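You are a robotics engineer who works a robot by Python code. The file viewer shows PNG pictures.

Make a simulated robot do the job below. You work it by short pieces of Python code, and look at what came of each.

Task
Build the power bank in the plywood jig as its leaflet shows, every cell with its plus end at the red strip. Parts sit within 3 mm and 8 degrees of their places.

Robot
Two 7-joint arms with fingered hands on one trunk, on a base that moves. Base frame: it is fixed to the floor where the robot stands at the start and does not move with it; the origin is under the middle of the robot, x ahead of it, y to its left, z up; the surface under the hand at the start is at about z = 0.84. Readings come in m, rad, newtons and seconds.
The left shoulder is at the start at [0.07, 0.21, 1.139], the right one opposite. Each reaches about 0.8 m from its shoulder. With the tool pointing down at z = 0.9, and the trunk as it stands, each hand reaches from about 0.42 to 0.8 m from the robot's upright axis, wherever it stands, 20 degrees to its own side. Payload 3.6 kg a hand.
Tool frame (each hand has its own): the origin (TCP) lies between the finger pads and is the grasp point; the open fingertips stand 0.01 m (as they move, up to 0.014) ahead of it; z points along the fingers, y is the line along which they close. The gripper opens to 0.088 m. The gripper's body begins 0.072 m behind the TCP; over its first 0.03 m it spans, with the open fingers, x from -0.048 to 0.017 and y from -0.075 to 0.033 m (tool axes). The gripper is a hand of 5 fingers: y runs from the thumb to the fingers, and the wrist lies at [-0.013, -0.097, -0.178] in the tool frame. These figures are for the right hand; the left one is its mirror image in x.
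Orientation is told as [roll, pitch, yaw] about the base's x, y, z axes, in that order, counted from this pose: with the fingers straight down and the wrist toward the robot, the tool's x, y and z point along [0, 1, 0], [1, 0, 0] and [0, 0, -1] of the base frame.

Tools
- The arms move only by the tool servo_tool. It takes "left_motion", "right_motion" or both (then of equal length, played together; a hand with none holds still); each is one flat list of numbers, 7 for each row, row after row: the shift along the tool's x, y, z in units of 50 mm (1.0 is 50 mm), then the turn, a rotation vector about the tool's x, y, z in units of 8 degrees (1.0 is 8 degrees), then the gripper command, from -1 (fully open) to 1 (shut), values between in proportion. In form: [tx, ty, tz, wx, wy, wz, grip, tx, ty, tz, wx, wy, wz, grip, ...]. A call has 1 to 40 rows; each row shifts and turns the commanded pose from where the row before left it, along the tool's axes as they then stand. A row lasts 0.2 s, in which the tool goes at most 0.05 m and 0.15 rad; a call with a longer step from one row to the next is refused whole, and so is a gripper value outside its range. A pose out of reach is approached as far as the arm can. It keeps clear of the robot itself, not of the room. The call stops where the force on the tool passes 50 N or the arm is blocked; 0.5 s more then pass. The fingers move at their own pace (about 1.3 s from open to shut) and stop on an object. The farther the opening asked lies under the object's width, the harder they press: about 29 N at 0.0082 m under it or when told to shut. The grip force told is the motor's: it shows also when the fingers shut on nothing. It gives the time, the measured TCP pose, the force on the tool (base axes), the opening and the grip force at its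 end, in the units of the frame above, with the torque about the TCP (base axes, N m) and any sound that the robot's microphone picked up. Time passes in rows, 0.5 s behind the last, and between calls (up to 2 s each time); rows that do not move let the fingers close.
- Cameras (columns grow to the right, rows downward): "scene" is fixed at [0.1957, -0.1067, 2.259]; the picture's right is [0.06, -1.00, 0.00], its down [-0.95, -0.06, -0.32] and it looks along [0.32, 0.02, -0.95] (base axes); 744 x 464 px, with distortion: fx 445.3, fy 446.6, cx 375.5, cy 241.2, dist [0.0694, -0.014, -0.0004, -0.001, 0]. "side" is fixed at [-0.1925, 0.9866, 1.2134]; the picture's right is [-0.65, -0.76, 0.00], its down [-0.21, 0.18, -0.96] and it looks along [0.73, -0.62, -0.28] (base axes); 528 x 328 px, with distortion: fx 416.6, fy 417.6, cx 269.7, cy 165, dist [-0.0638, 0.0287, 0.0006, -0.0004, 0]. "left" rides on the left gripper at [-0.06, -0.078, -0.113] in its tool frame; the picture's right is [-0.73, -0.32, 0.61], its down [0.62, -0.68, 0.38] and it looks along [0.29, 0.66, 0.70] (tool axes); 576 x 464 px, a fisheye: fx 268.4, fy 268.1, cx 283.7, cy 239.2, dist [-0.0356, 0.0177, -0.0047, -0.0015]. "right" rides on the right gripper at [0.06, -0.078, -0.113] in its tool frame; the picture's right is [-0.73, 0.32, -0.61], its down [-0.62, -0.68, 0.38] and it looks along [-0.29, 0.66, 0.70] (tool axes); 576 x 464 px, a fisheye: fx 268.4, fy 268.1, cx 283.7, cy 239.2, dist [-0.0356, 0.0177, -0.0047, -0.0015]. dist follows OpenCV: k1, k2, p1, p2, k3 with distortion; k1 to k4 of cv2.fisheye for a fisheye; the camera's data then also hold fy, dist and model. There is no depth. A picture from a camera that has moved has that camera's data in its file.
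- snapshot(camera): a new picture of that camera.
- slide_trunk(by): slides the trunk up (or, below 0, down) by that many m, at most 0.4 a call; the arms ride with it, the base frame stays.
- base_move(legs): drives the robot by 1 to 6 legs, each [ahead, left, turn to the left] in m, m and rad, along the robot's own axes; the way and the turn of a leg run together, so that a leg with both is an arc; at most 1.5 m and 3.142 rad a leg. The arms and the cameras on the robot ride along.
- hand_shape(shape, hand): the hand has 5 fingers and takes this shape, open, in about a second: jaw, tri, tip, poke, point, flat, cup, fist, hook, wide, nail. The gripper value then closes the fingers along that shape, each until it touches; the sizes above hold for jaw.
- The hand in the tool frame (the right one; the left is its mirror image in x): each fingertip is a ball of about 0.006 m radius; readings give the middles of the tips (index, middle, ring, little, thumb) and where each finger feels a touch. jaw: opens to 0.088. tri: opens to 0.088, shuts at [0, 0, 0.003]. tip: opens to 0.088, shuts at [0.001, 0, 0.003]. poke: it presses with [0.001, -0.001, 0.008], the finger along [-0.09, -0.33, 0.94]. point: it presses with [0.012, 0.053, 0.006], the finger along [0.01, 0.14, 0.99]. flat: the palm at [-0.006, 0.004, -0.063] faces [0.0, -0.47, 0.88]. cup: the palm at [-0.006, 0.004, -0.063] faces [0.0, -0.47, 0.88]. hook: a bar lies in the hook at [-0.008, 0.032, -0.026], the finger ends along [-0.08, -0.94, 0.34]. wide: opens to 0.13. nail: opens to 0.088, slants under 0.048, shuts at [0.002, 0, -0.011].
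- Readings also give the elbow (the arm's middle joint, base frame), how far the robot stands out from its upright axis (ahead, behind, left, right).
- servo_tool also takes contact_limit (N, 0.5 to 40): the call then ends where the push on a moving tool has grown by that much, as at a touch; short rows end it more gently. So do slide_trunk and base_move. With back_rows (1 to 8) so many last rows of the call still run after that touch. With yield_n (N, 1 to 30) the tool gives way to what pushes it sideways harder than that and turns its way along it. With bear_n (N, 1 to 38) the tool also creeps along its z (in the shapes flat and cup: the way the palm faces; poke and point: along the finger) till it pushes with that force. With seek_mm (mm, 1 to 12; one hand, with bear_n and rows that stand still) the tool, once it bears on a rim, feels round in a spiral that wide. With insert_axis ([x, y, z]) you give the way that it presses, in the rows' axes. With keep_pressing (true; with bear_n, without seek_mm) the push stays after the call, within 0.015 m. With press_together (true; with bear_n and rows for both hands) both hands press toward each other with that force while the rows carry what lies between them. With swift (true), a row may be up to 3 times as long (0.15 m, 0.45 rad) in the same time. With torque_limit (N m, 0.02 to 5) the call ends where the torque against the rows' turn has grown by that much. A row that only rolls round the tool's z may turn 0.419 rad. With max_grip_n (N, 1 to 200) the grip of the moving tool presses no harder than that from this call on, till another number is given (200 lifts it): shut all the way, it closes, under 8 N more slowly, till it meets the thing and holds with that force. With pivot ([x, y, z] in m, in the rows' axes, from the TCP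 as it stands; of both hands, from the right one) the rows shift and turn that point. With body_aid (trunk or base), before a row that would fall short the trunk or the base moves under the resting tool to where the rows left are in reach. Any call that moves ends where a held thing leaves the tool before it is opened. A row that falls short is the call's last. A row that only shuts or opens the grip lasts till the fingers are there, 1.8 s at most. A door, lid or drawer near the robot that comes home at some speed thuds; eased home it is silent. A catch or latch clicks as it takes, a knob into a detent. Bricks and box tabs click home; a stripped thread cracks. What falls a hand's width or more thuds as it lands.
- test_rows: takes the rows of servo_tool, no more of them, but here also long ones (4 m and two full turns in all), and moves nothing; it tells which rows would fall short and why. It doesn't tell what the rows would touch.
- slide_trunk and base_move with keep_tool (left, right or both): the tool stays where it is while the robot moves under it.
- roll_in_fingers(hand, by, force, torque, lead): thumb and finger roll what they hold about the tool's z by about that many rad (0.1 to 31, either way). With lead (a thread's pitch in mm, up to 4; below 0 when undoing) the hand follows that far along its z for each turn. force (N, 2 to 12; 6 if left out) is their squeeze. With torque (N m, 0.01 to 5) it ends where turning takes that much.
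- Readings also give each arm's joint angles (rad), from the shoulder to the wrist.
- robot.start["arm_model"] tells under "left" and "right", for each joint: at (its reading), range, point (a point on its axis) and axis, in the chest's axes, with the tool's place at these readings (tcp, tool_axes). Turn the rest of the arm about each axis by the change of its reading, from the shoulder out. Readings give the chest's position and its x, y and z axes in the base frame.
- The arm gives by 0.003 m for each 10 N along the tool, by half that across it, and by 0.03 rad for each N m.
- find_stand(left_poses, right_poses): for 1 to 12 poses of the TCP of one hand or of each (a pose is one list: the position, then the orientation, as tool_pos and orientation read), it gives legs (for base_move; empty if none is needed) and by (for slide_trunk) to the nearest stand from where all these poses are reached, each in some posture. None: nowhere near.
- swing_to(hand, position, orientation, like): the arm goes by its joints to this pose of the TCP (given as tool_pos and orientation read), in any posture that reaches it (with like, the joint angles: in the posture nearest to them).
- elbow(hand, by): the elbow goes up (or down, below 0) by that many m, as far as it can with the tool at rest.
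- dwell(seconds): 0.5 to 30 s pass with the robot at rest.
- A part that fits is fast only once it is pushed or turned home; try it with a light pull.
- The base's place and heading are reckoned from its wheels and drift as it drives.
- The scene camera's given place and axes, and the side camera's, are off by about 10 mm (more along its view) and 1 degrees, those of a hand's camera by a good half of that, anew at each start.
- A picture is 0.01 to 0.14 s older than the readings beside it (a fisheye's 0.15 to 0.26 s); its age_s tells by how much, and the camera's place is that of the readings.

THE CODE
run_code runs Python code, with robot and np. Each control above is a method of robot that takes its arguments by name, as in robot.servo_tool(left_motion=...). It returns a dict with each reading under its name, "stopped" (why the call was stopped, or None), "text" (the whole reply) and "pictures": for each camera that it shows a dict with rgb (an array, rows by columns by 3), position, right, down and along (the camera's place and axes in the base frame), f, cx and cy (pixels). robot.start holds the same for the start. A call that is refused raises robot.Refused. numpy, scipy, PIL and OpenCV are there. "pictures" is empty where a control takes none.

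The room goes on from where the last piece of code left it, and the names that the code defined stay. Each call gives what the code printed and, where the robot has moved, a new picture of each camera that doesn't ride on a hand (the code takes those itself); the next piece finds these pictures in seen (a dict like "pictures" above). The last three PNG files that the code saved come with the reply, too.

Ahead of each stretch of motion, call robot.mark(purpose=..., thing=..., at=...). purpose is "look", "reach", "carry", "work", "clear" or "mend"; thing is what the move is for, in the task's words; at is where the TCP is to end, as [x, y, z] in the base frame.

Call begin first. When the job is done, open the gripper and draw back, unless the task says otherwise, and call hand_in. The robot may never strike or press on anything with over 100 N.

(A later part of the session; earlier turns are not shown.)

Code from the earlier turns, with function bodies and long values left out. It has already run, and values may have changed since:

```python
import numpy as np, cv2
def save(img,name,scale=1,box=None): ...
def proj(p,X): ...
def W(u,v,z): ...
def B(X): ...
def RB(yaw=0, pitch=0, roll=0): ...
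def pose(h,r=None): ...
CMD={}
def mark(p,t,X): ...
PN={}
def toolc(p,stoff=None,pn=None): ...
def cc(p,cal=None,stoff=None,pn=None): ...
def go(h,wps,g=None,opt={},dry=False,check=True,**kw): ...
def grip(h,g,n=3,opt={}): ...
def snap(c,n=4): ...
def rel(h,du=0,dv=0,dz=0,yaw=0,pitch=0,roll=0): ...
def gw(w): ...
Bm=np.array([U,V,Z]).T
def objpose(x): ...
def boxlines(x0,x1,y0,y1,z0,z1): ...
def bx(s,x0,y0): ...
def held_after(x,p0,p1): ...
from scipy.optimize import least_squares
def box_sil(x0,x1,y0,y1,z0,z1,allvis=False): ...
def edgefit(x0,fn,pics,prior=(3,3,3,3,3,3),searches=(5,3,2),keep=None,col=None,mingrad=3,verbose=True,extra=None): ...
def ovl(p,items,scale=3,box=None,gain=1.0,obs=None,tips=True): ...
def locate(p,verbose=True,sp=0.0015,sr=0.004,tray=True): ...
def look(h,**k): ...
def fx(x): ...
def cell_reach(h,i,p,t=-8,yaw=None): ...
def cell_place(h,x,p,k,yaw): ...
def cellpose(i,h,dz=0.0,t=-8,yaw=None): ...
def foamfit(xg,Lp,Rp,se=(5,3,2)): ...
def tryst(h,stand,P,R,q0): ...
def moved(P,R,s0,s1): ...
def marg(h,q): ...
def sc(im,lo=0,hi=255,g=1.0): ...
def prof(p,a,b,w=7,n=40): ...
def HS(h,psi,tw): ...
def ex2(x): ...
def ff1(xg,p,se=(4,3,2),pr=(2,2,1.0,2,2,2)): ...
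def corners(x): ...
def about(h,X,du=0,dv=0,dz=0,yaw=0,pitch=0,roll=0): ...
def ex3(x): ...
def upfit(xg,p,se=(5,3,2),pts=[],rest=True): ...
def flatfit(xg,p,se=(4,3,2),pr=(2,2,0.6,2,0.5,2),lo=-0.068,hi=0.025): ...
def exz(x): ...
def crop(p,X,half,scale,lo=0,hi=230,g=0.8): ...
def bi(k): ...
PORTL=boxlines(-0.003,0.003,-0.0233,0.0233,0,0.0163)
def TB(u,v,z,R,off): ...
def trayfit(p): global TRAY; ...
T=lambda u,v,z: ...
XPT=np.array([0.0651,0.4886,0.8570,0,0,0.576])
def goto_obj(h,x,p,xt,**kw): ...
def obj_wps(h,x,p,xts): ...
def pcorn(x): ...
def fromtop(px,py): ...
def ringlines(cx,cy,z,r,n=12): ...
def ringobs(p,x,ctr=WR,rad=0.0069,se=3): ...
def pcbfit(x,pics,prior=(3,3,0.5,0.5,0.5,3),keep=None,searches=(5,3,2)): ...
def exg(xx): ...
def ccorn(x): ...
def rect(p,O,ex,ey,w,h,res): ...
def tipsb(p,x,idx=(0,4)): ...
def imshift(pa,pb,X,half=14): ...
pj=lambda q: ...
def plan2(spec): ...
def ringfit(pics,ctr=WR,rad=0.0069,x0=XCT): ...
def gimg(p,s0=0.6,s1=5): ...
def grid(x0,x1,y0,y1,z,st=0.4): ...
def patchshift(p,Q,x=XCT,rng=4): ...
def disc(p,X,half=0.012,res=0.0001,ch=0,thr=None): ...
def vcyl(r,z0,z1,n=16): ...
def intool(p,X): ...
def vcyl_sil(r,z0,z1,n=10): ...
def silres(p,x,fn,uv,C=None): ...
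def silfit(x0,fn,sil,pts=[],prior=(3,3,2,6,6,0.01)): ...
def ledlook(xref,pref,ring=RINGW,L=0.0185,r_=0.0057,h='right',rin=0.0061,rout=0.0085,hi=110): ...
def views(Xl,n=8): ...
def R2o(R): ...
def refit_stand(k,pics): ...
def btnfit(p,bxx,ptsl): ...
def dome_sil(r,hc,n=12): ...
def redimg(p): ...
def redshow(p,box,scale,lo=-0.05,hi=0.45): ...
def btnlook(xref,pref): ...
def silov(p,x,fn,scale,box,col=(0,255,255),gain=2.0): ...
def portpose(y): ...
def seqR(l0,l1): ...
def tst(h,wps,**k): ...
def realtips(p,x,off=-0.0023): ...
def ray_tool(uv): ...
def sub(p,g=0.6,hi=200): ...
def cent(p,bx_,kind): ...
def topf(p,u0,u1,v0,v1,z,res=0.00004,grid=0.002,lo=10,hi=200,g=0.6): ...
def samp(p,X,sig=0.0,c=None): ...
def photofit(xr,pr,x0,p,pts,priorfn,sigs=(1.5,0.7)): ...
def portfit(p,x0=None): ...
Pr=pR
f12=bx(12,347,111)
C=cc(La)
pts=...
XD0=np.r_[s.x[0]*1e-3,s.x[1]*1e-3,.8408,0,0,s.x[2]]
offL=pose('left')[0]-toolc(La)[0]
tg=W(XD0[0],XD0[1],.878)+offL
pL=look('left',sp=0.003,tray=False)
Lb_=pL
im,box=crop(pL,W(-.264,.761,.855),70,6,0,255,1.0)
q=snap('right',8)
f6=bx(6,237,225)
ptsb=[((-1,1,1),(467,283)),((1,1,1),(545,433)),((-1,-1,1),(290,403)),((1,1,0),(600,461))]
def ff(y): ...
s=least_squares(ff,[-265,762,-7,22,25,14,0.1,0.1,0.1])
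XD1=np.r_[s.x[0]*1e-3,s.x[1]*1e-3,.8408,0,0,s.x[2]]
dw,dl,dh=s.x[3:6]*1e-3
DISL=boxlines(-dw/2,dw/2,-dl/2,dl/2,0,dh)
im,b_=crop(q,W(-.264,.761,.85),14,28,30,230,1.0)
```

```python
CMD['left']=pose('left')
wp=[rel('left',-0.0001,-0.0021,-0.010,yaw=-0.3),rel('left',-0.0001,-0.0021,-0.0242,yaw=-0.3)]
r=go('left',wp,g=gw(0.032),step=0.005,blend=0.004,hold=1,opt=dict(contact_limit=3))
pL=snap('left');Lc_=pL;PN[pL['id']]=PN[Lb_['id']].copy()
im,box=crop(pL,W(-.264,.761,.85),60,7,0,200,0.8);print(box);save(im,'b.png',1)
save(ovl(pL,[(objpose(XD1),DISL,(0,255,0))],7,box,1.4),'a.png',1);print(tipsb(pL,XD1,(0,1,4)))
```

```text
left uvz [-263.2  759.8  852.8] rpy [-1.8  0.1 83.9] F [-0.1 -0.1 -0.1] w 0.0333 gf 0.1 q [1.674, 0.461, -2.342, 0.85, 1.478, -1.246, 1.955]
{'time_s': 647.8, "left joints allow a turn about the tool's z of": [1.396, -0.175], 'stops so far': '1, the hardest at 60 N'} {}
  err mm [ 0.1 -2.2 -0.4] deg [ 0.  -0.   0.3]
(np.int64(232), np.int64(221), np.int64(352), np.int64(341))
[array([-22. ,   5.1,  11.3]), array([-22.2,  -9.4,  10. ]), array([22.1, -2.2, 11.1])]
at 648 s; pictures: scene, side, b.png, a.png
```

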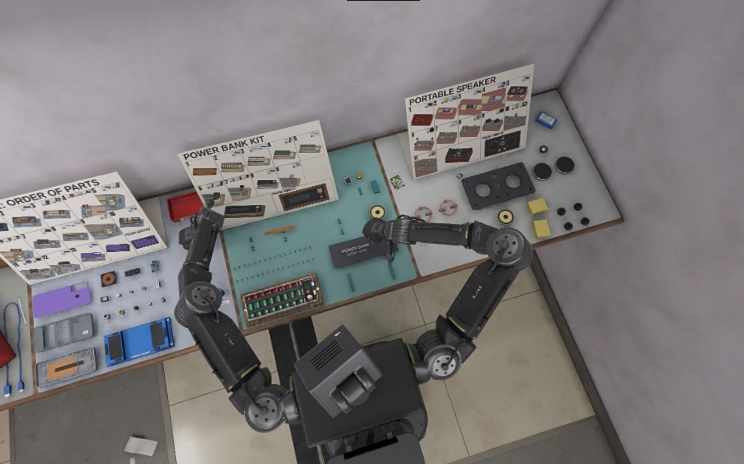

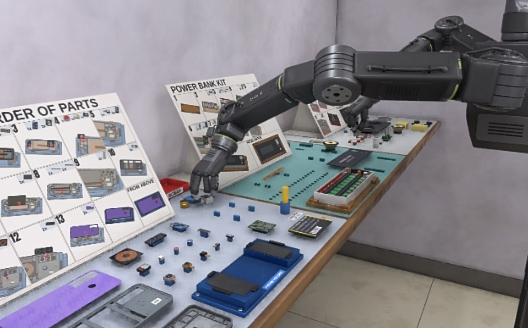

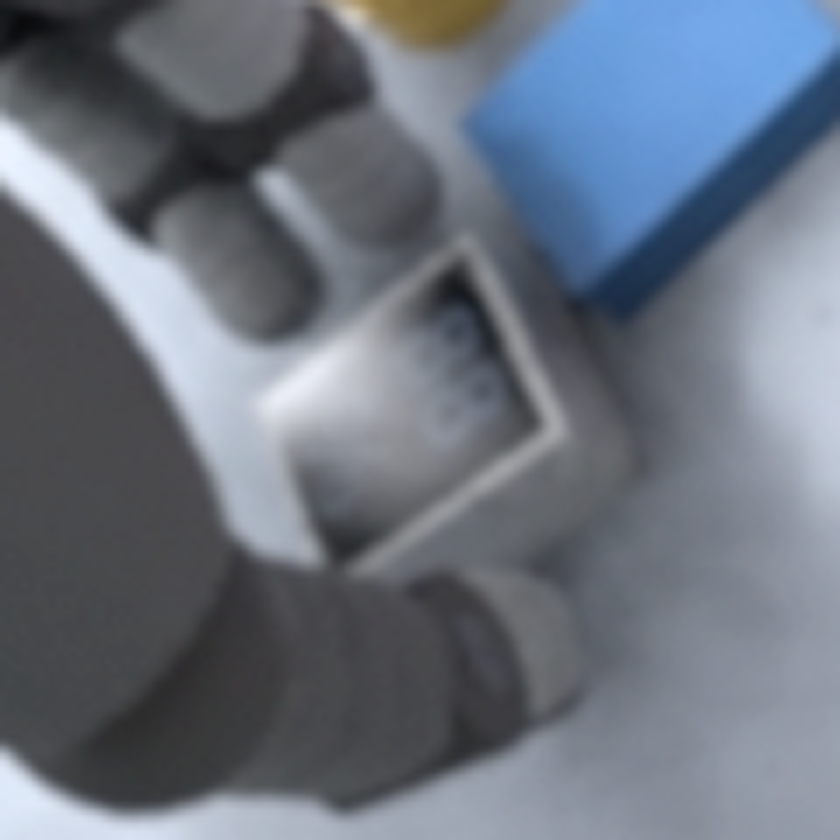

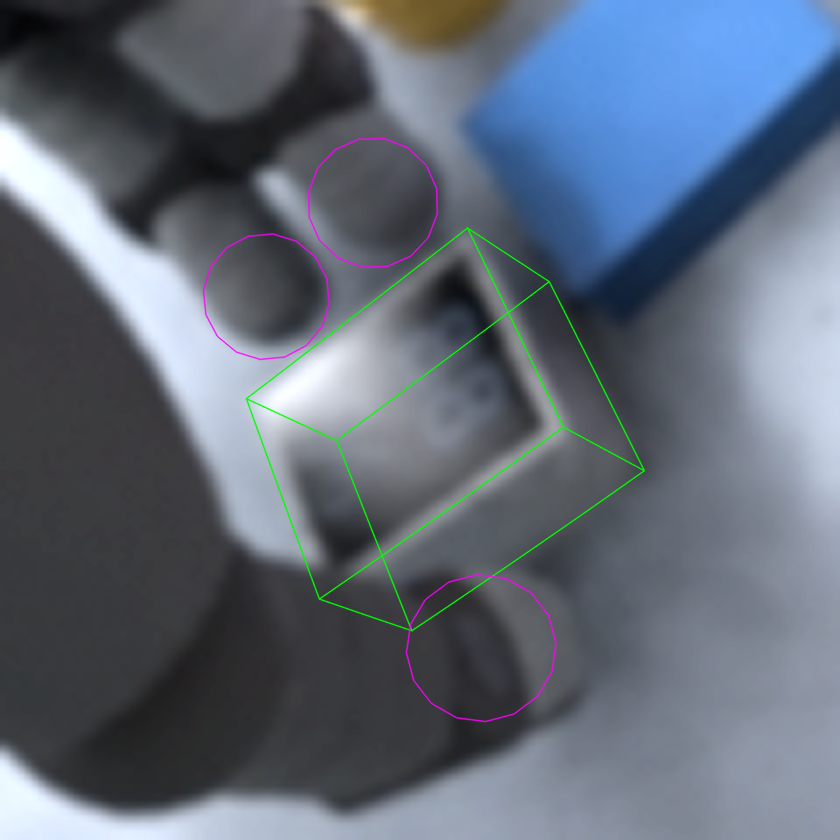

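```python
f7=bx(7,232,221)
# inner (dark screen) corners and outer corners
ptsc=[((-1,1,1),(465,237)),((1,1,1),(566,430)),((-1,-1,1),(260,408)),((1,1,0),(640,466))]
blue={'a':[(385,257),(555,72),(715,150),(530,335)],'b':[(450,187),(641,6),(757,128),(552,318)],'c':[(462,124),None,(843,45),(583,292)]}
def ff(y):
    O,R=objpose(np.r_[y[0]*1e-3,y[1]*1e-3,y[12]*1e-3,0,0,y[2]]);e=[]
    Cb=cc(Lb_,pn=np.r_[W(*y[6:9])*1e-3,0,0,0]);Cc=cc(Lc_,pn=np.r_[W(*(y[6:9]+y[9:12]))*1e-3,0,0,0])
    for Cq,fq,pp_,k in ((C,f12,pts,'a'),(Cb,f6,ptsb,'b'),(Cc,f7,ptsc,'c')):
        d=np.linalg.norm(O-Cq['position'])/268*y[13]*1000
        for (a,b2,c2),uv in pp_:e+=list((np.ravel(proj(Cq,O+R@np.array([a*(y[3]/2+d),b2*(y[4]/2+d),c2*y[5]])*1e-3))-np.array(fq(*uv)))/0.45)
        for j,uv in enumerate(blue[k]):
            if uv: e+=list((np.ravel(proj(Cq,W(y[14+2*j],y[15+2*j],y[22])*1e-3))-np.array(fq(*uv)))/0.6)
    return e+list(y[6:9]/np.array([2,2,1.2]))+list(y[9:12]/0.8)+[(y[12]-840.8)/1.0,(y[13]-0.4)/0.4]
s=least_squares(ff,[-264,761,-7,22,25,14,2,0.1,0.1,.1,.1,.1,840.8,0.4,-285,778,-285,808,-265,808,-265,778,847]);print(s.x.round(2),np.round(s.fun,1),np.sqrt(np.diag(np.linalg.inv(s.jac.T@s.jac))).round(2))
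y=s.x;XD1=np.r_[y[0]*1e-3,y[1]*1e-3,y[12]*1e-3,0,0,y[2]];PN[Lc_['id']]=np.r_[W(*(y[6:9]+y[9:12]))*1e-3,0,0,0]
dw,dl,dh=y[3:6]*1e-3
DISL=boxlines(-dw/2,dw/2,-dl/2,dl/2,0,dh);DISF=box_sil(-dw/2,dw/2,-dl/2,dl/2,0,dh,True)
print(tipsb(Lc_,XD1,(0,1,4)));save(ovl(Lc_,[(objpose(XD1),DISL,(0,255,0))],7,box,1.4),'a.png',1)
```

```text
[-264.35  760.86   -5.71   20.99   25.     13.15    2.12    1.09    0.24    0.18    0.39    1.06  840.47    0.62 -289.52  778.65 -289.88  810.37 -265.97
  810.26 -265.83  779.05  847.7 ] [ 0.2  0.3  0.2  1.2 -1.8  0.1  0.   0.1  0.3  0.6  1.6 -2.4 -0.5  0.7 -0.4  0.6 -0.9 -0.9  0.8 -0.1 -0.8 -1.2 -0.3 -0.   1.9  1.2 -1.  -0.8  0.7 -0.3  0.3
 -0.2 -0.2  1.3 -0.1  0.6  1.1  0.1 -0.3 -0.  -1.5 -0.9  0.6  1.7 -0.3  0.1  0.5 -0.8 -0.4 -0.7  1.1  0.5  0.2  0.2  0.5  1.3 -0.3  0.5] [0.87 0.44 0.44 0.58 0.6  0.42 0.74 0.77 1.01 0.43 0.22 0.58 0.92 0.28 1.35 0.58 1.36 0.84 1.13 0.8  1.13 0.58 1.29]
[array([-21.2,   6. ,  13. ]), array([-21.6,  -8.5,  11.7]), array([22.7, -1.8, 12.8])]
at 648 s; pictures: a.png
```

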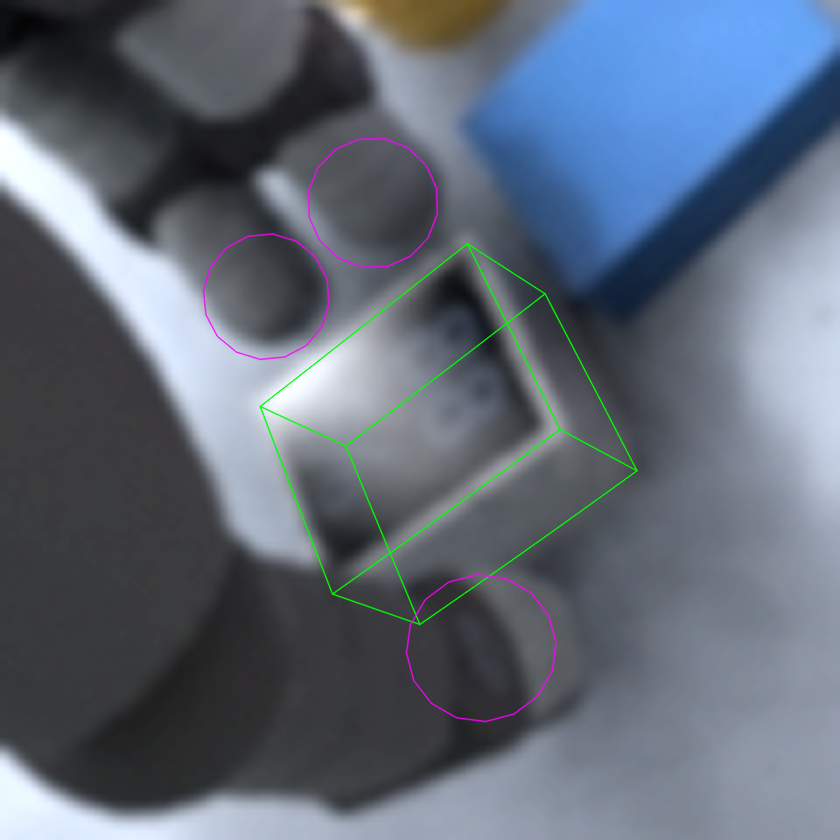

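```python
CMD['left']=pose('left')
r=go('left',[rel('left',-0.0005,0.0013,-0.0022,yaw=0.6)],g=gw(0.027),nmin=2,opt=dict(contact_limit=3,max_grip_n=3.5))
r=grip('left',1.0,2,dict(max_grip_n=3.5))
pL=snap('left');Ld_=pL;PN[pL['id']]=PN[Lc_['id']].copy()
im,box=crop(pL,W(-.264,.761,.85),60,7,0,200,0.8);print(box);save(im,'b.png',1)
save(ovl(pL,[(objpose(XD1),DISL,(0,255,0))],7,box,1.4),'a.png',1);print(tipsb(pL,XD1,(0,1,4)))
```

```text
left uvz [-263.2  761.3  850.6] rpy [-1.8  0.  84.2] F [0.1 0.1 0. ] w 0.0272 gf 0.0 q [1.656, 0.449, -2.335, 0.815, 1.487, -1.25, 1.943]
{'time_s': 648.6, "left joints allow a turn about the tool's z of": [1.396, -0.175], 'stops so far': '1, the hardest at 60 N'} {}
  err mm [0.5 0.2 0. ] deg [ 0.01  0.06 -0.26]
left uvz [-263.1  761.5  850.8] rpy [-1.8 -0.1 84.2] F [-0.6 -0.4 -0.5] w 0.0196 gf 3.9 q [1.656, 0.449, -2.335, 0.813, 1.485, -1.25, 1.944]
{'time_s': 649.9, "left joints allow a turn about the tool's z of": [1.396, -0.175], 'stops so far': '1, the hardest at 60 N'} {'left_mean force': [-0.07, -0.02, -0.24], 'left_touch': [[-0.0066, 0.0114, 0.002], [0.0075, 0.0104, 0.0032], None, None, [0.0002, -0.01, 0.0019]], 'right_mean force': [-0.02, -0.1, 0.03]}
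  tips [[-0.0072, 0.0151, 0.0028], [0.007, 0.0151, 0.003], [0.0212, -0.0065, -0.0494], [0.0291, -0.0071, -0.0547], [-0.0002, -0.0159, 0.0024]]
(np.int64(230), np.int64(226), np.int64(350), np.int64(346))
[array([-16.6,   7.7,  10.7]), array([-16.6,  -6.5,  10.1]), array([14.4,  0.8, 10.9])]
at 650 s; pictures: scene, side, b.png, a.png
```

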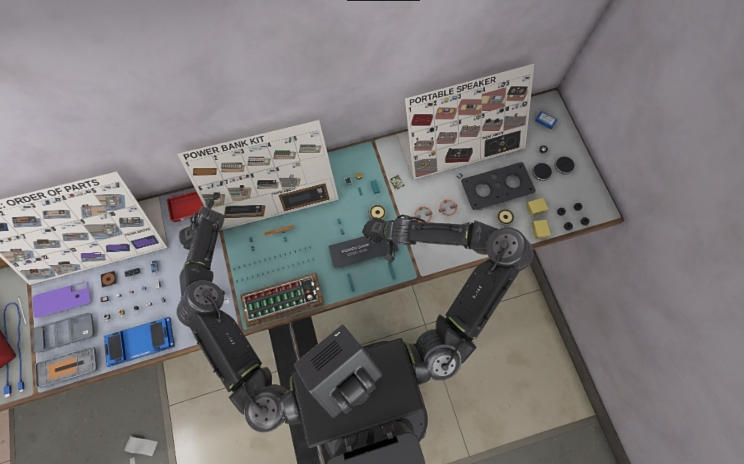

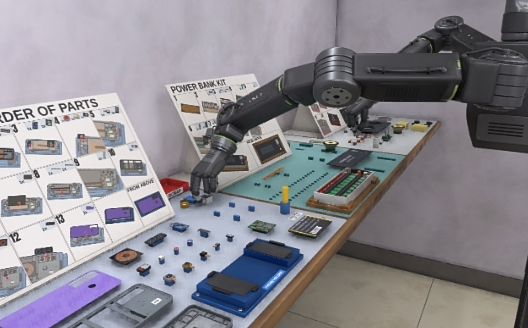

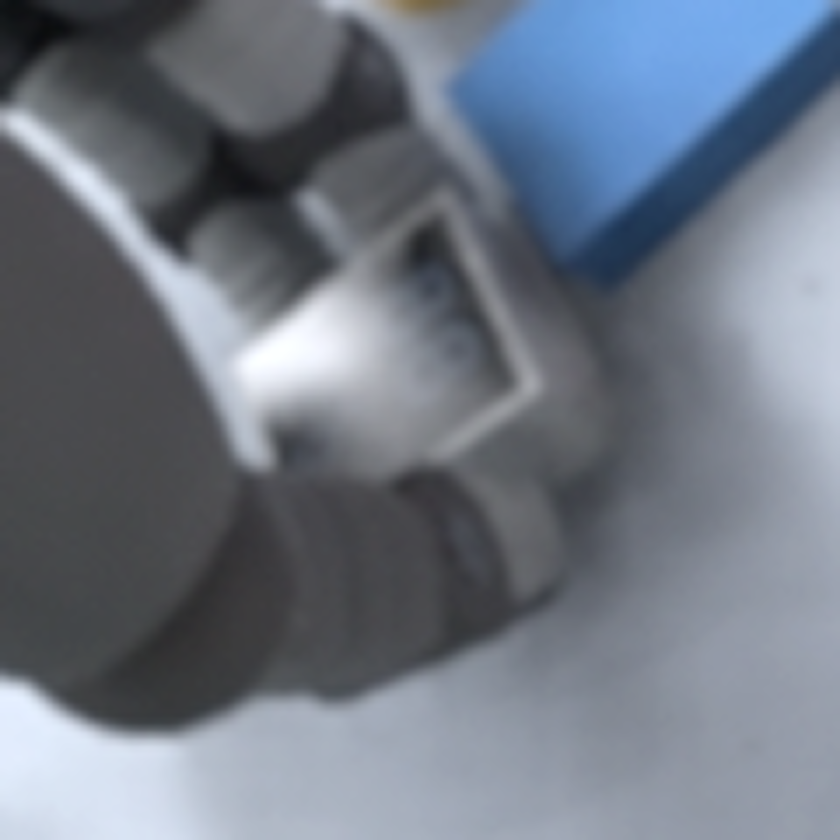

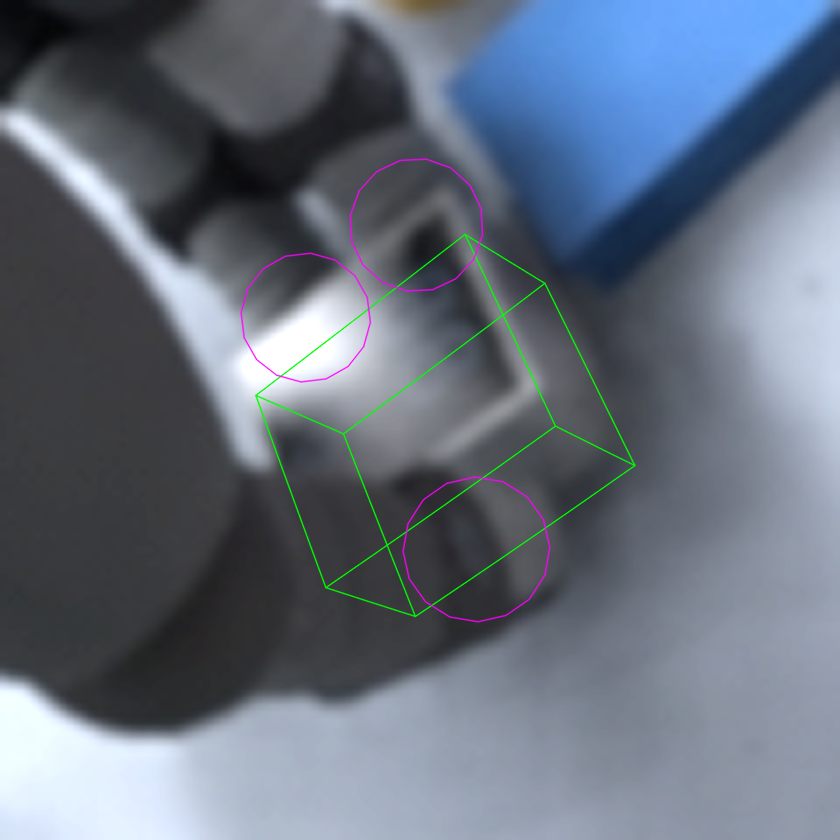

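```python
f7=bx(7,230,226);ptsd=[((-1,1,1),(445,192)),((1,1,1),(542,388)),((-1,-1,1),(235,366)),((1,1,0),(620,430))]
Cd=cc(Ld_);Pt_,Rt_=toolc(Ld_)
def ff(y):
    O,R=objpose(np.r_[y[:3]*1e-3,y[3:6]]);e=[]
    for (a,b2,c2),uv in ptsd:e+=list((np.ravel(proj(Cd,O+R@np.array([a*(dw/2+.0003),b2*(dl/2+.0003),c2*dh])))-np.array(f7(*uv)))/(0.45 if c2 else 1.0))
    return e+[((Rt_.T@(O+R@[0,0,.0105]-Pt_))[1]-0.0005)/0.001,(y[2]-840.5)/1.5,y[3]/2,y[4]/2]
s=least_squares(ff,[-267,761,840.5,0.1,0.1,-6]);print(s.x.round(2),np.round(s.fun,1));XD2=np.r_[s.x[:3]*1e-3,s.x[3:]]
print(tipsb(Ld_,XD2,(0,1,4)))
save(ovl(Ld_,[(objpose(XD2),DISL,(0,255,0))],7,box,1.4),'a.png',1)
XDT=np.array([.0443,.5064,.8578,0,0,0.576])
xt=XDT.copy();xt[2]=0.880
wps=obj_wps('left',XD2,Ld_,[xt]);tgD=wps[-1]
wps=[rel('left',0,-0.002,0.018),(W(-.245,.735,.915),RB(85,0,-1)),(W(-.03,.56,.915),RB(88,0,0)),(tgD[0]+W(0,0,.01),tgD[1]),tgD]
tst('left',wps+[(tgD[0]-W(0,0,.014),tgD[1])],blend=0.015)
```

```text
[-267.02  761.8   842.29    0.37    0.55   -4.73] [ 0.1  0.8 -0.  -0.2  0.  -0.2  0.4 -0.3  0.7  1.2  0.2  0.3]
[array([-13.8,   7.4,   8.7]), array([-14. ,  -6.8,   8.2]), array([17.1, -0.1,  9.3])]
   (array([ 48.1, 506.3, 888.5]), array([89.53,  0.5 , -1.41]))
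15 every row is in reach
at 650 s; pictures: scene, side, a.png
```

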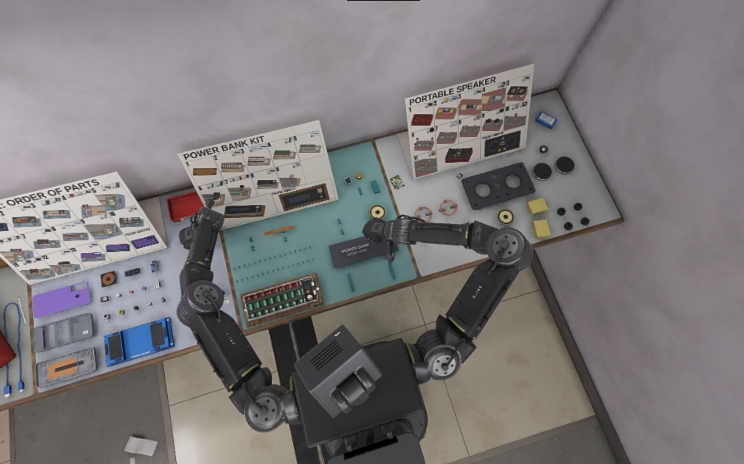

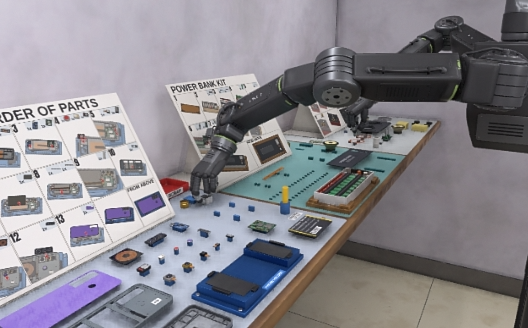

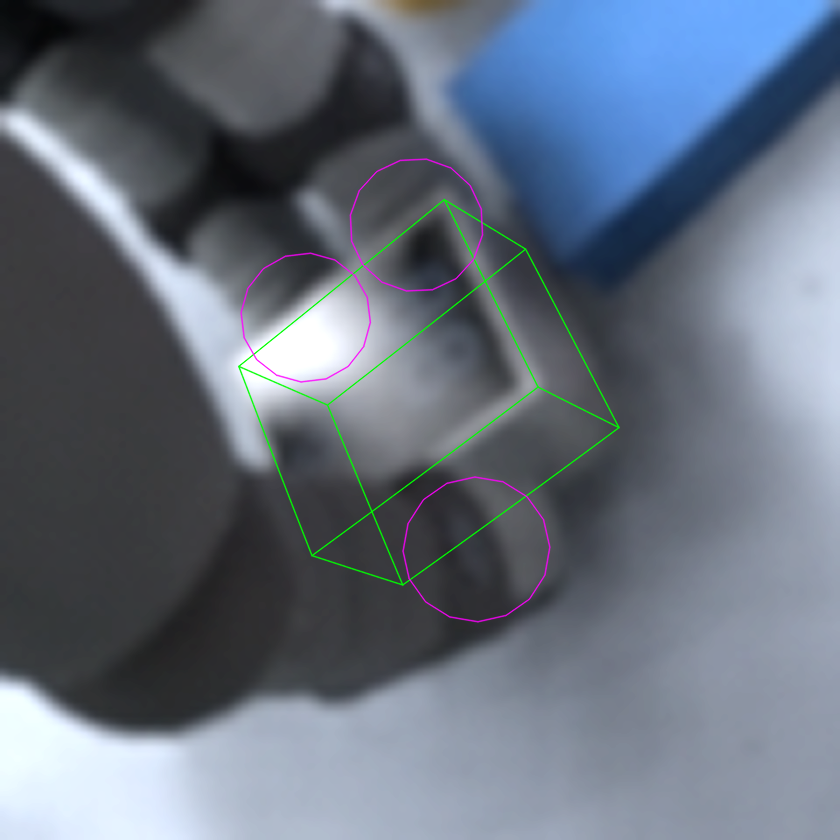

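```python
mark('carry','display',tgD[0]-W(0,0,.006))
r=go('left',wps,blend=0.015,hold=1)
pL=look('left',sp=0.002);Le_=pL
q=snap('right',12);PN[q['id']]=PN[Pr['id']].copy();Re_=q
xg=held_after(XD2,Ld_,pL);print(fx(xg))
FRL=boxlines(-.0118,.0118,-.0137,.0137,0,0.002)
im,box=crop(pL,W(.044,.503,.875),70,6,0,200,0.8);print(box)
save(np.hstack([im,ovl(pL,[(objpose(xg),DISL,(0,255,0)),(objpose(XDT),FRL,(255,255,0))],6,box,1.4,tips=False)]),'a.png',1)
im,b_=crop(q,W(.044,.503,.88),28,15,0,220,0.8);print(b_)
save(np.hstack([im,ovl(q,[(objpose(xg),DISL,(0,255,0)),(objpose(XDT),FRL,(255,255,0))],15,b_,1.3,tips=False)]),'b.png',1)
```

```text
left uvz [ 47.4 505.9 887.9] rpy [-1.5  0.5 89.4] F [-0.3  0.  -0.2] w 0.0179 gf 3.4 q [2.257, -0.19, -2.51, 1.923, 2.121, -1.141, 3.012]
{'time_s': 654.4, "left joints allow a turn about the tool's z of": [2.618, 0.0], 'stops so far': '1, the hardest at 60 N'} {'left_touch': [[-0.0073, 0.0098, 0.0022], [0.0066, 0.0115, 0.0035], None, None, [-0.0003, -0.0107, 0.0027]]}
  err mm [-0.7 -0.4 -0.6] deg [ 0.13  0.04 -0.15]
left 450 pts 1 ridge 63 med 0.08 corr [ 0.1 -3.2 -0.1] [-0.09 -0.19 -0.06] sd [0.4 0.4 0.8] tool [ 47.1 504.1 888.1] [89.27  0.55 -1.73]
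[ 45.9 504.3 876.6   0.3   0.    0.1]
(np.int64(225), np.int64(215), np.int64(365), np.int64(355))
(np.int64(103), np.int64(38), np.int64(159), np.int64(94))
at 654 s; pictures: scene, side, a.png, b.png
```

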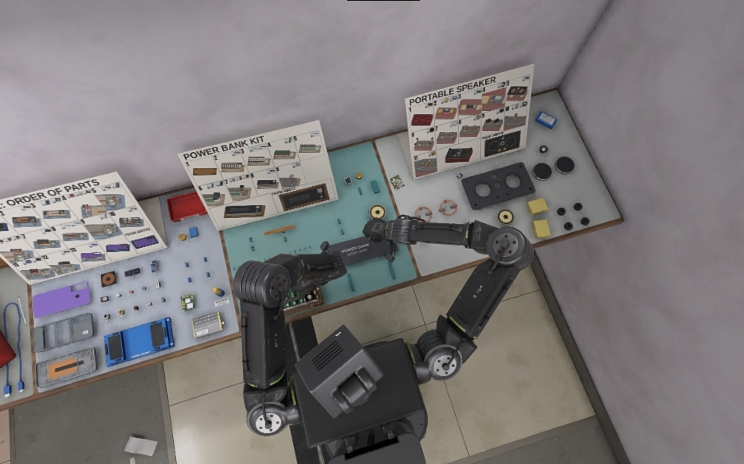

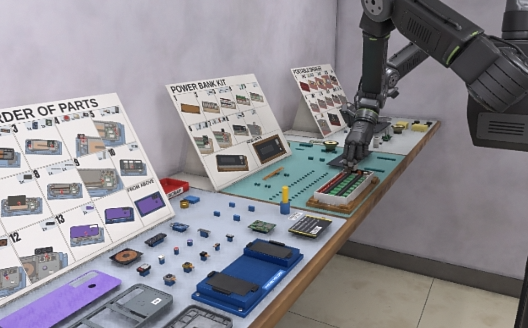

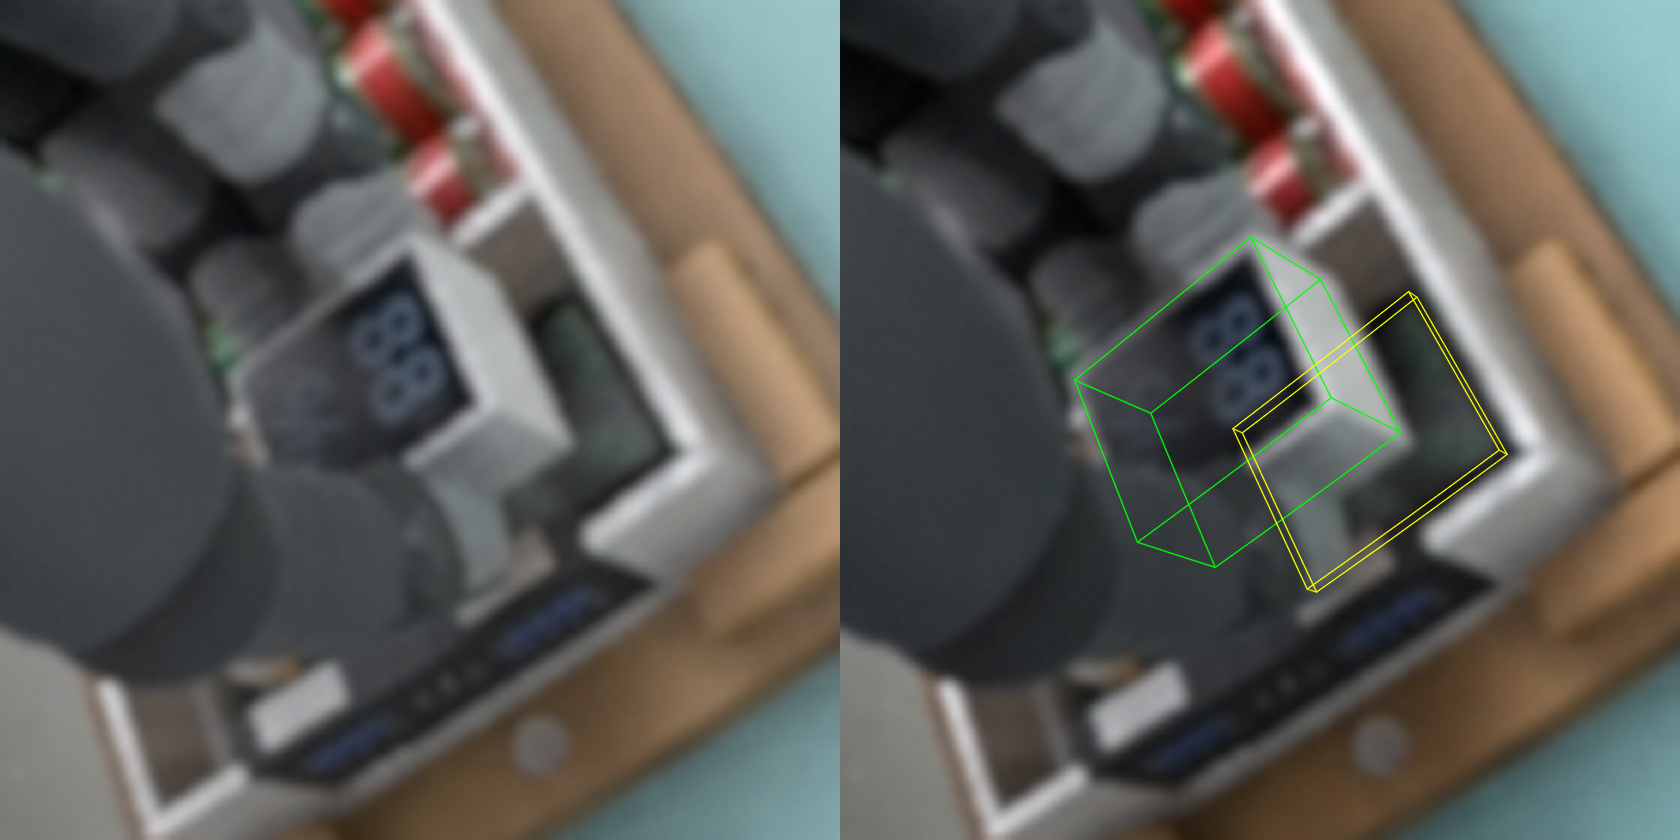

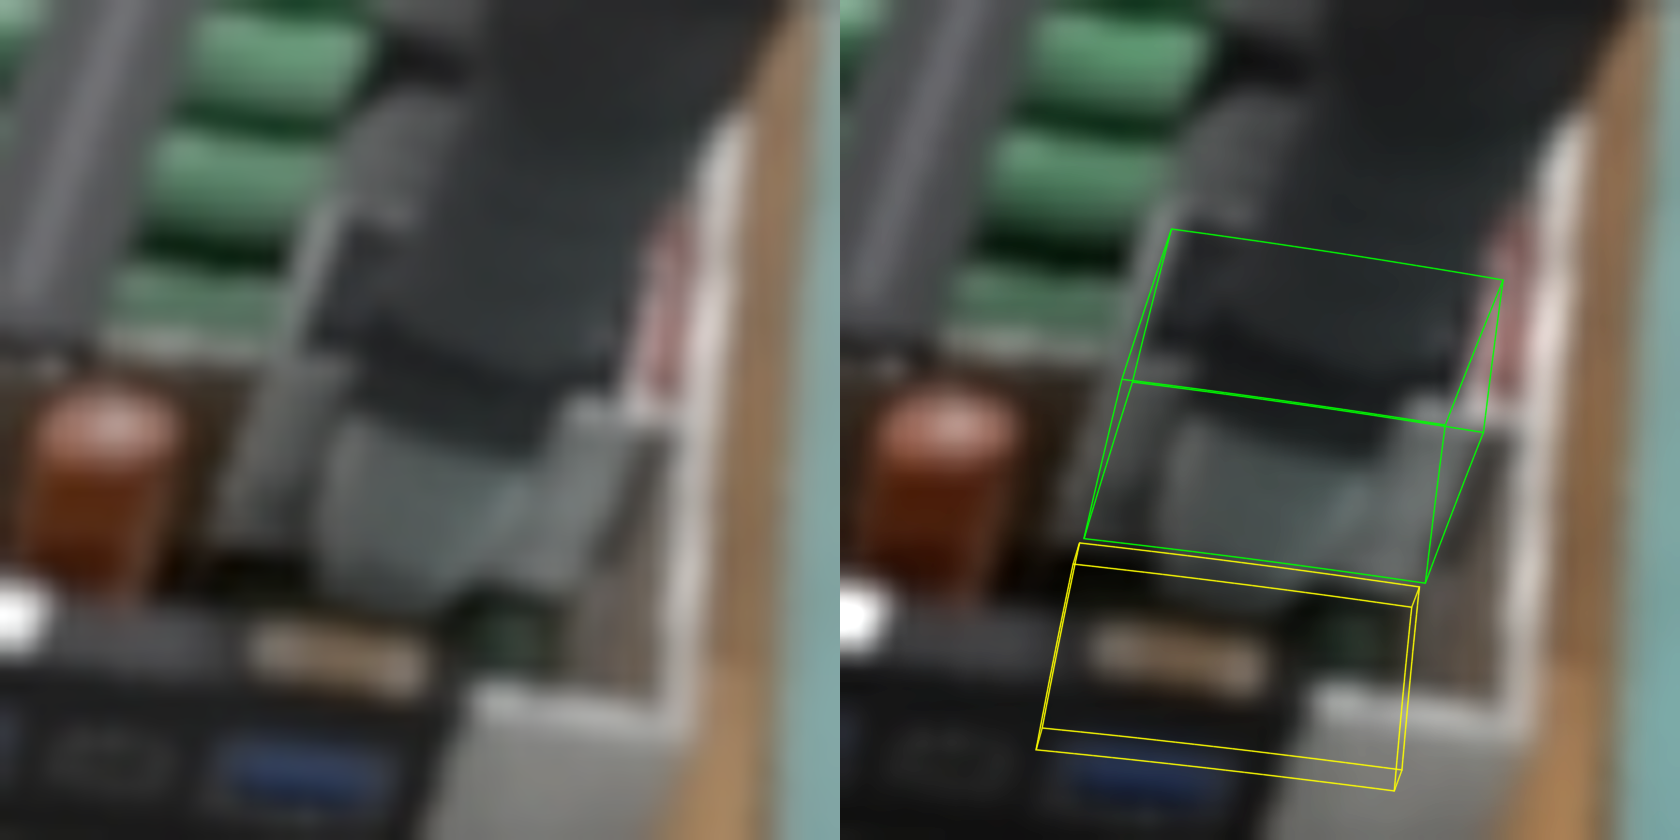

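```python
Re_=locate(Re_,sp=0.002)
f6=bx(6,225,215);f15=bx(15,103,38)
ptsL=[((-1,1,1),(413,234)),((1,1,1),(490,405)),((1,1,0),(574,443)),((-1,1,0),(484,275)),((-1,-1,1),(233,378))]
ptsR=[((1,-1,0),(215,535)),((1,1,0),(575,585)),((-1,-1,1),(322,205))]
CL_,CR_=cc(Le_),cc(Re_)
def ff(y):
    O,R=objpose(np.r_[y[:3]*1e-3,y[3:6]]);e=[]
    for Cq,fq,pp_,sd in ((CL_,f6,ptsL,0.45),(CR_,f15,ptsR,0.6)):
        d=np.linalg.norm(O-Cq['position'])/268*0.4*1000
        for (a,b2,c2),uv in pp_:e+=list((np.ravel(proj(Cq,O+R@np.array([a*(y[6]/2+d),b2*(y[7]/2+d),c2*y[8]])*1e-3))-np.array(fq(*uv)))/sd)
    return e+[y[3]/2.5,y[4]/2.5,(y[6]-21.3)/0.6,(y[7]-25.2)/0.6,(y[8]-13.5)/1]
s=least_squares(ff,[45,504,877,.1,.1,.1,21,25,13.5]);print(s.x.round(2),np.round(s.fun,1),np.sqrt(np.diag(np.linalg.inv(s.jac.T@s.jac))).round(2))
XD3=np.r_[s.x[:3]*1e-3,s.x[3:6]];dw,dl,dh=s.x[6:9]*1e-3
DISL=boxlines(-dw/2,dw/2,-dl/2,dl/2,0,dh);DISF=box_sil(-dw/2,dw/2,-dl/2,dl/2,0,dh,True)
print(tipsb(Le_,XD3,(0,1,4)))
save(np.hstack([ovl(Le_,[(objpose(XD3),DISL,(0,255,0)),(objpose(XDT),FRL,(255,255,0))],6,box,1.4,tips=False),ovl(Re_,[(objpose(XD3),DISL,(0,255,0)),(objpose(XPT),PORTL,(255,255,0)),((W(.0444,.4821,.8773),Bm),ringlines(0,0,0,0.0045,24),(0,255,255))],15,b_,1.3,tips=False)]),'b.png',1)
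```

```text
right 451 pts 103 ridge 23 med 0.19 corr [ 1.6 -1.5  0.6] [-0.01 -0.07  0.05] sd [0.2 0.2 0.3] tool [284.7 574.3 923.6] [45.05 -0.02  0.4 ]
[ 48.23 505.63 879.06   1.28  -0.3   -1.15  21.31  24.84  13.64] [-0.5 -0.7  1.2  0.5 -1.9 -0.4  1.3  0.5 -1.  -0.1  0.9  0.7  0.5  0.3 -0.3  1.1  0.5 -0.1  0.  -0.6  0.1] [0.43 0.26 0.56 0.77 1.09 0.66 0.37 0.3  0.37]
[array([-16.2,   5.8,   6.3]), array([-16.1,  -8.4,   6. ]), array([15.2, -1.6,  6.5])]
at 654 s; pictures: b.png
```

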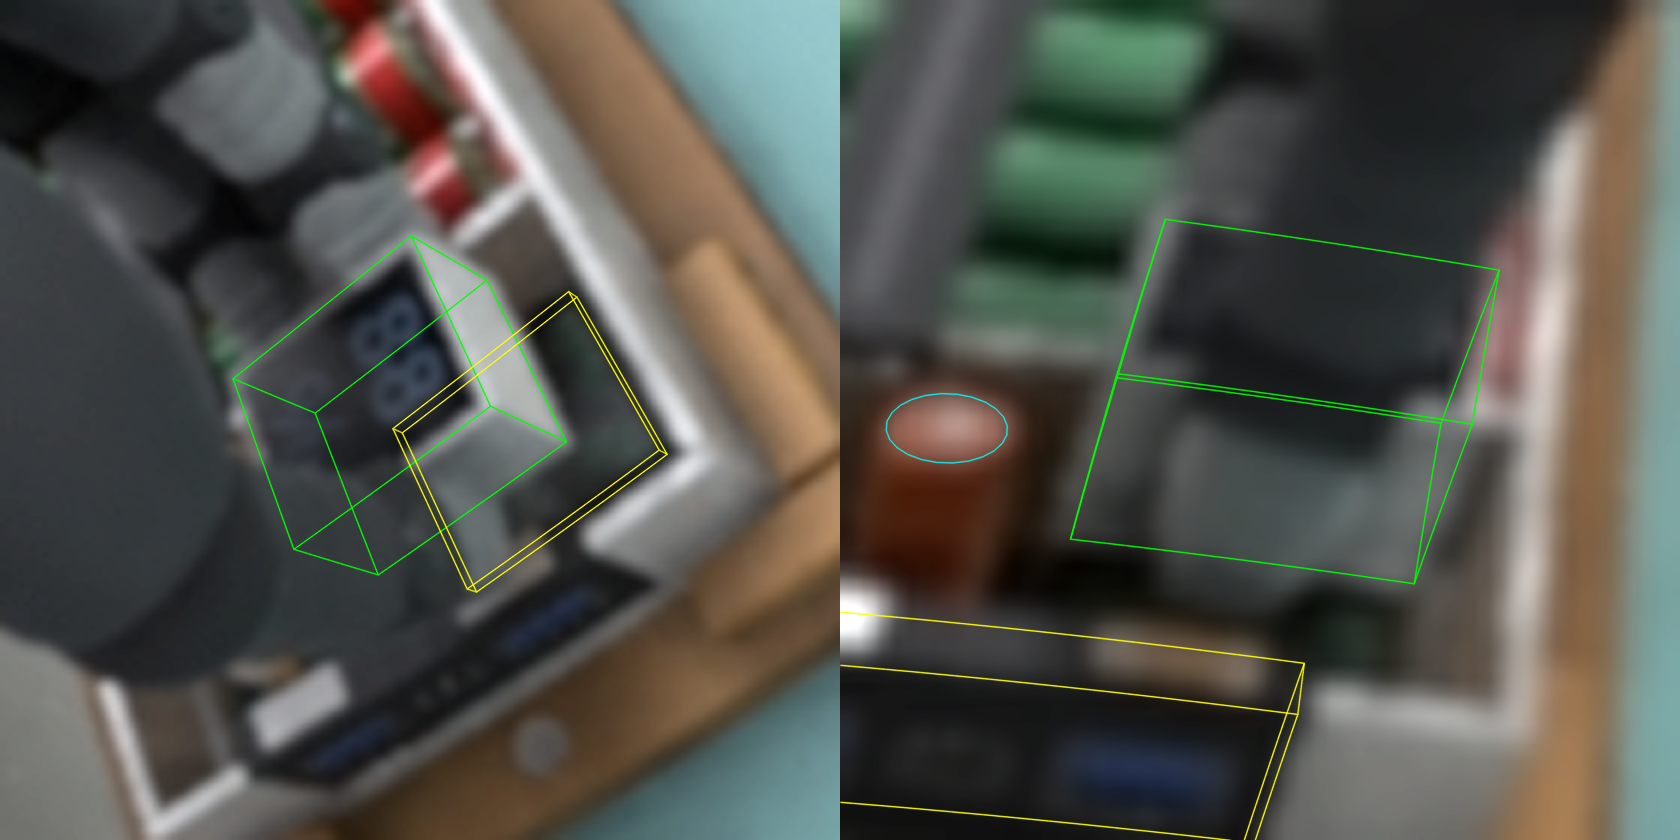

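```python
XDT=np.array([.0444,.5065,.8578,0,0,0.576])
xe=XD3.copy();xe[3]=0.8;xe[4]=0;xe[5]=-0.7;xe[0]-=0.0002
wps=obj_wps('left',xe,Le_,[[.0444,.5065,.8775,0,0,0.576],[.0444,.5065,.8746,0,0,0.576]])
r=go('left',wps,step=0.002,blend=0.001,hold=1,opt=dict(contact_limit=2))
pL=look('left',sp=0.002);Lf_=pL
q=locate(snap('right',12),sp=0.002);Rf_=q
xg=held_after(XD3,Le_,pL);print(fx(xg))
save(np.hstack([ovl(pL,[(objpose(xg),DISL,(0,255,0)),(objpose(XDT),FRL,(255,255,0))],6,box,1.4,tips=False),ovl(q,[(objpose(xg),DISL,(0,255,0)),(objpose(XDT),FRL,(255,255,0)),((W(.0444,.4821,.8773),Bm),ringlines(0,0,0,0.0045,24),(0,255,255))],15,b_,1.3,tips=False)]),'b.png',1)
```

```text
(array([ 43.8, 506.9, 886.4]), array([90.66,  0.46, -0.75]))
   (array([ 43.8, 506.9, 883.5]), array([90.66,  0.46, -0.75]))
left uvz [ 44.9 507.6 883.5] rpy [-0.6  0.6 90.8] F [-0.8 -0.8  0.5] w 0.0187 gf 3.6 q [2.229, -0.169, -2.512, 1.909, 2.117, -1.155, 3.018]
{'time_s': 655.8, "left joints allow a turn about the tool's z of": [2.618, 0.0], 'stops so far': '1, the hardest at 60 N'} {'left_touch': [[-0.0067, 0.013, 0.0067], [0.0077, 0.0112, 0.0034], None, None, [0.0002, -0.0107, 0.0015]]}
  err mm [1.1 0.7 0. ] deg [-0.17 -0.18  0.09]
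no matches
left 452 pts 0 ridge 64 med 0.07 corr [ 0.7 -2.5 -2.1] [-0.13 -0.03 -0.12] sd [0.4 0.4 0.9] tool [ 43.6 505.7 882.9] [90.75  0.72 -0.81]
right 453 pts 103 ridge 21 med 0.24 corr [ 1.5 -1.5  0.6] [-0.01 -0.07  0.05] sd [0.2 0.2 0.3] tool [284.8 574.2 923.6] [45.04 -0.02  0.4 ]
[ 44.8 507.1 873.8   0.4  -0.5   0.3]
at 656 s; pictures: scene, side, b.png
```

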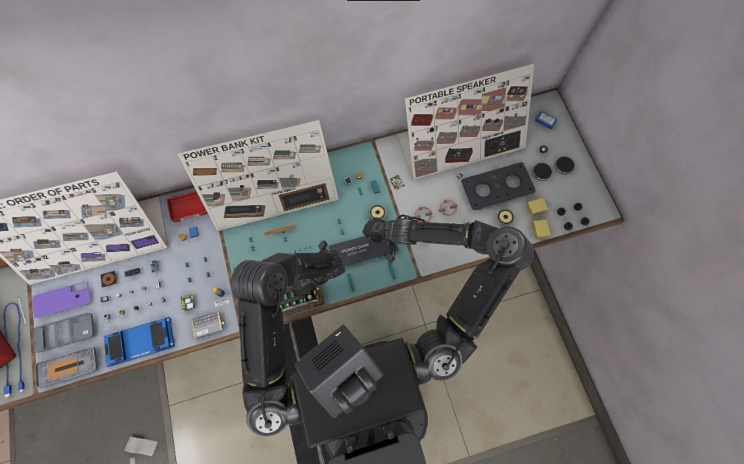

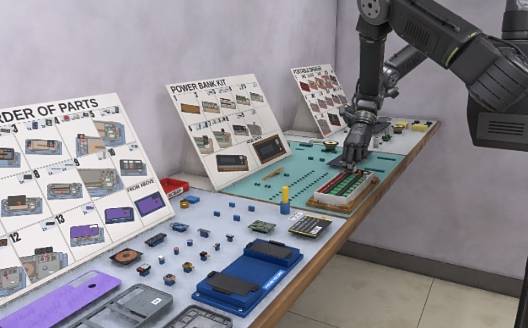

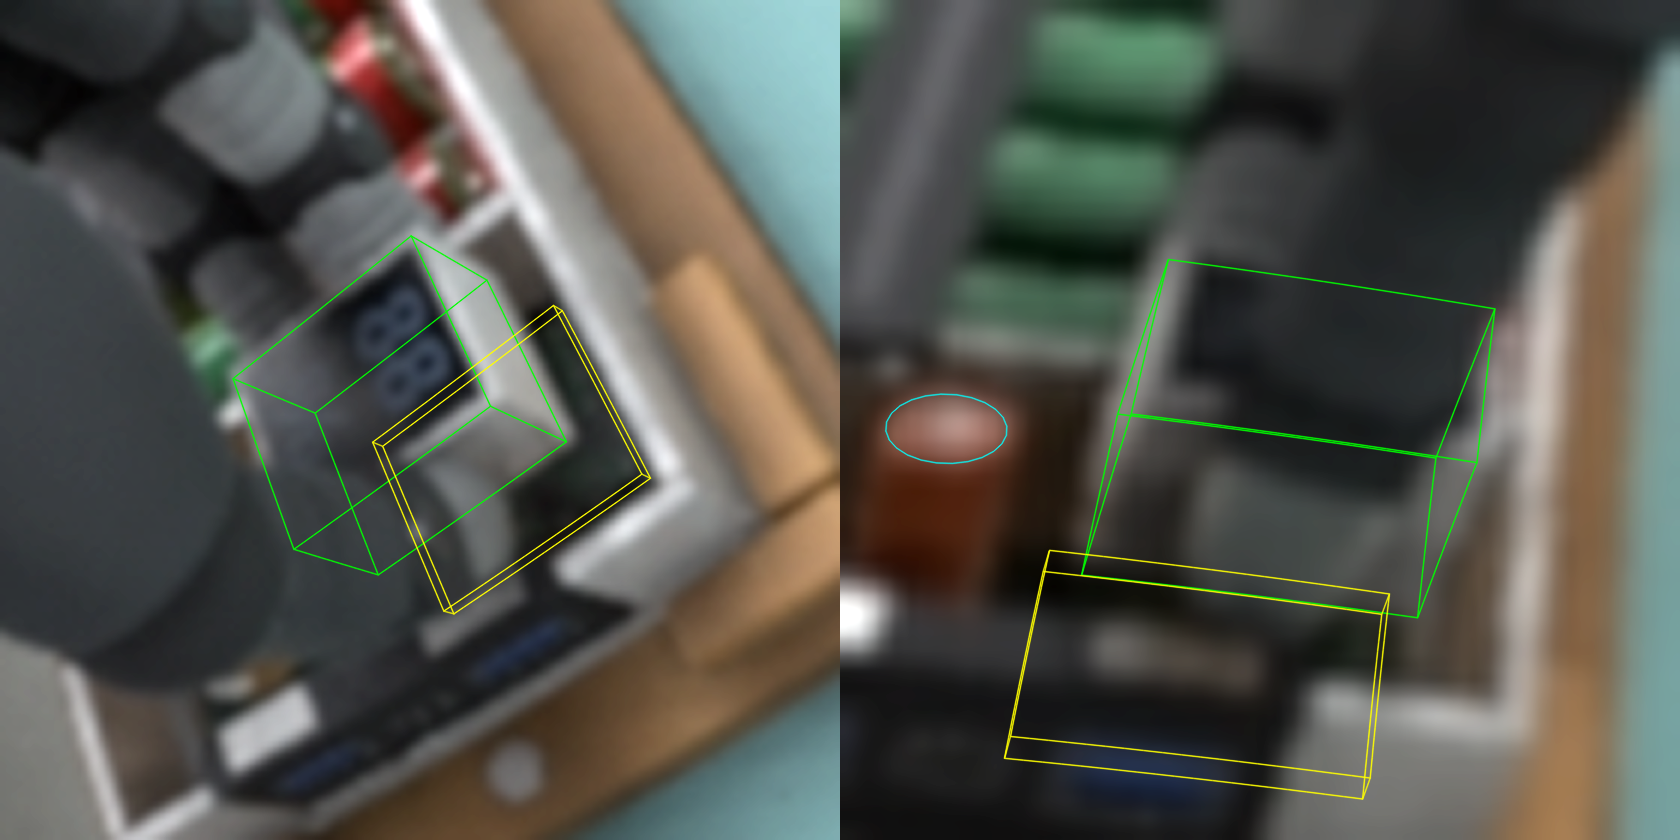

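```python
xf=edgefit(xg,DISF,[Lf_,Rf_],prior=(1.5,1.5,1,2,2,2),searches=(2.5,2,1.5))
xe_=edgefit(XD3,DISF,[Le_,Re_],prior=(1.5,1.5,1,2,2,2),searches=(2.5,2,1.5))
DPTS=np.array([(x,y,dh) for x in np.arange(-.0105,.0106,.0007) for y in np.arange(.001,.0126,.0007)]+[(x,dl/2,z) for x in np.arange(-.0105,.0106,.001) for z in np.arange(.001,dh,.001)]+[(dw/2,y,z) for y in np.arange(.008,.0125,.001) for z in np.arange(.001,dh,.001)])
xp=photofit(XD3,Le_,xg,Lf_,DPTS,lambda x:(x-xg)/np.array([.001,.001,.0005,2,2,2]))
save(np.hstack([ovl(pL,[(objpose(xp),DISL,(0,255,0))],6,box,1.4,tips=False),ovl(q,[(objpose(xp),DISL,(0,255,0))],15,b_,1.6,tips=False)]),'b.png',1)
```

```text
fit [ 45.33 508.18 873.69   3.02  -1.73  -1.33] sd [0.33 0.24 0.39 0.87 0.84 0.76] n [69, 29] med 0.46
fit [ 49.29 506.8  879.42   6.36  -2.89  -2.02] sd [0.39 0.25 0.45 0.75 1.05 0.62] n [66, 27] med 0.48
photofit [ 44.5 507.2 873.7  -1.3  -1.7   2. ] cost 16.3 sd [0.4  0.33 0.44 0.95 0.65 0.59]
at 656 s; pictures: b.png
```

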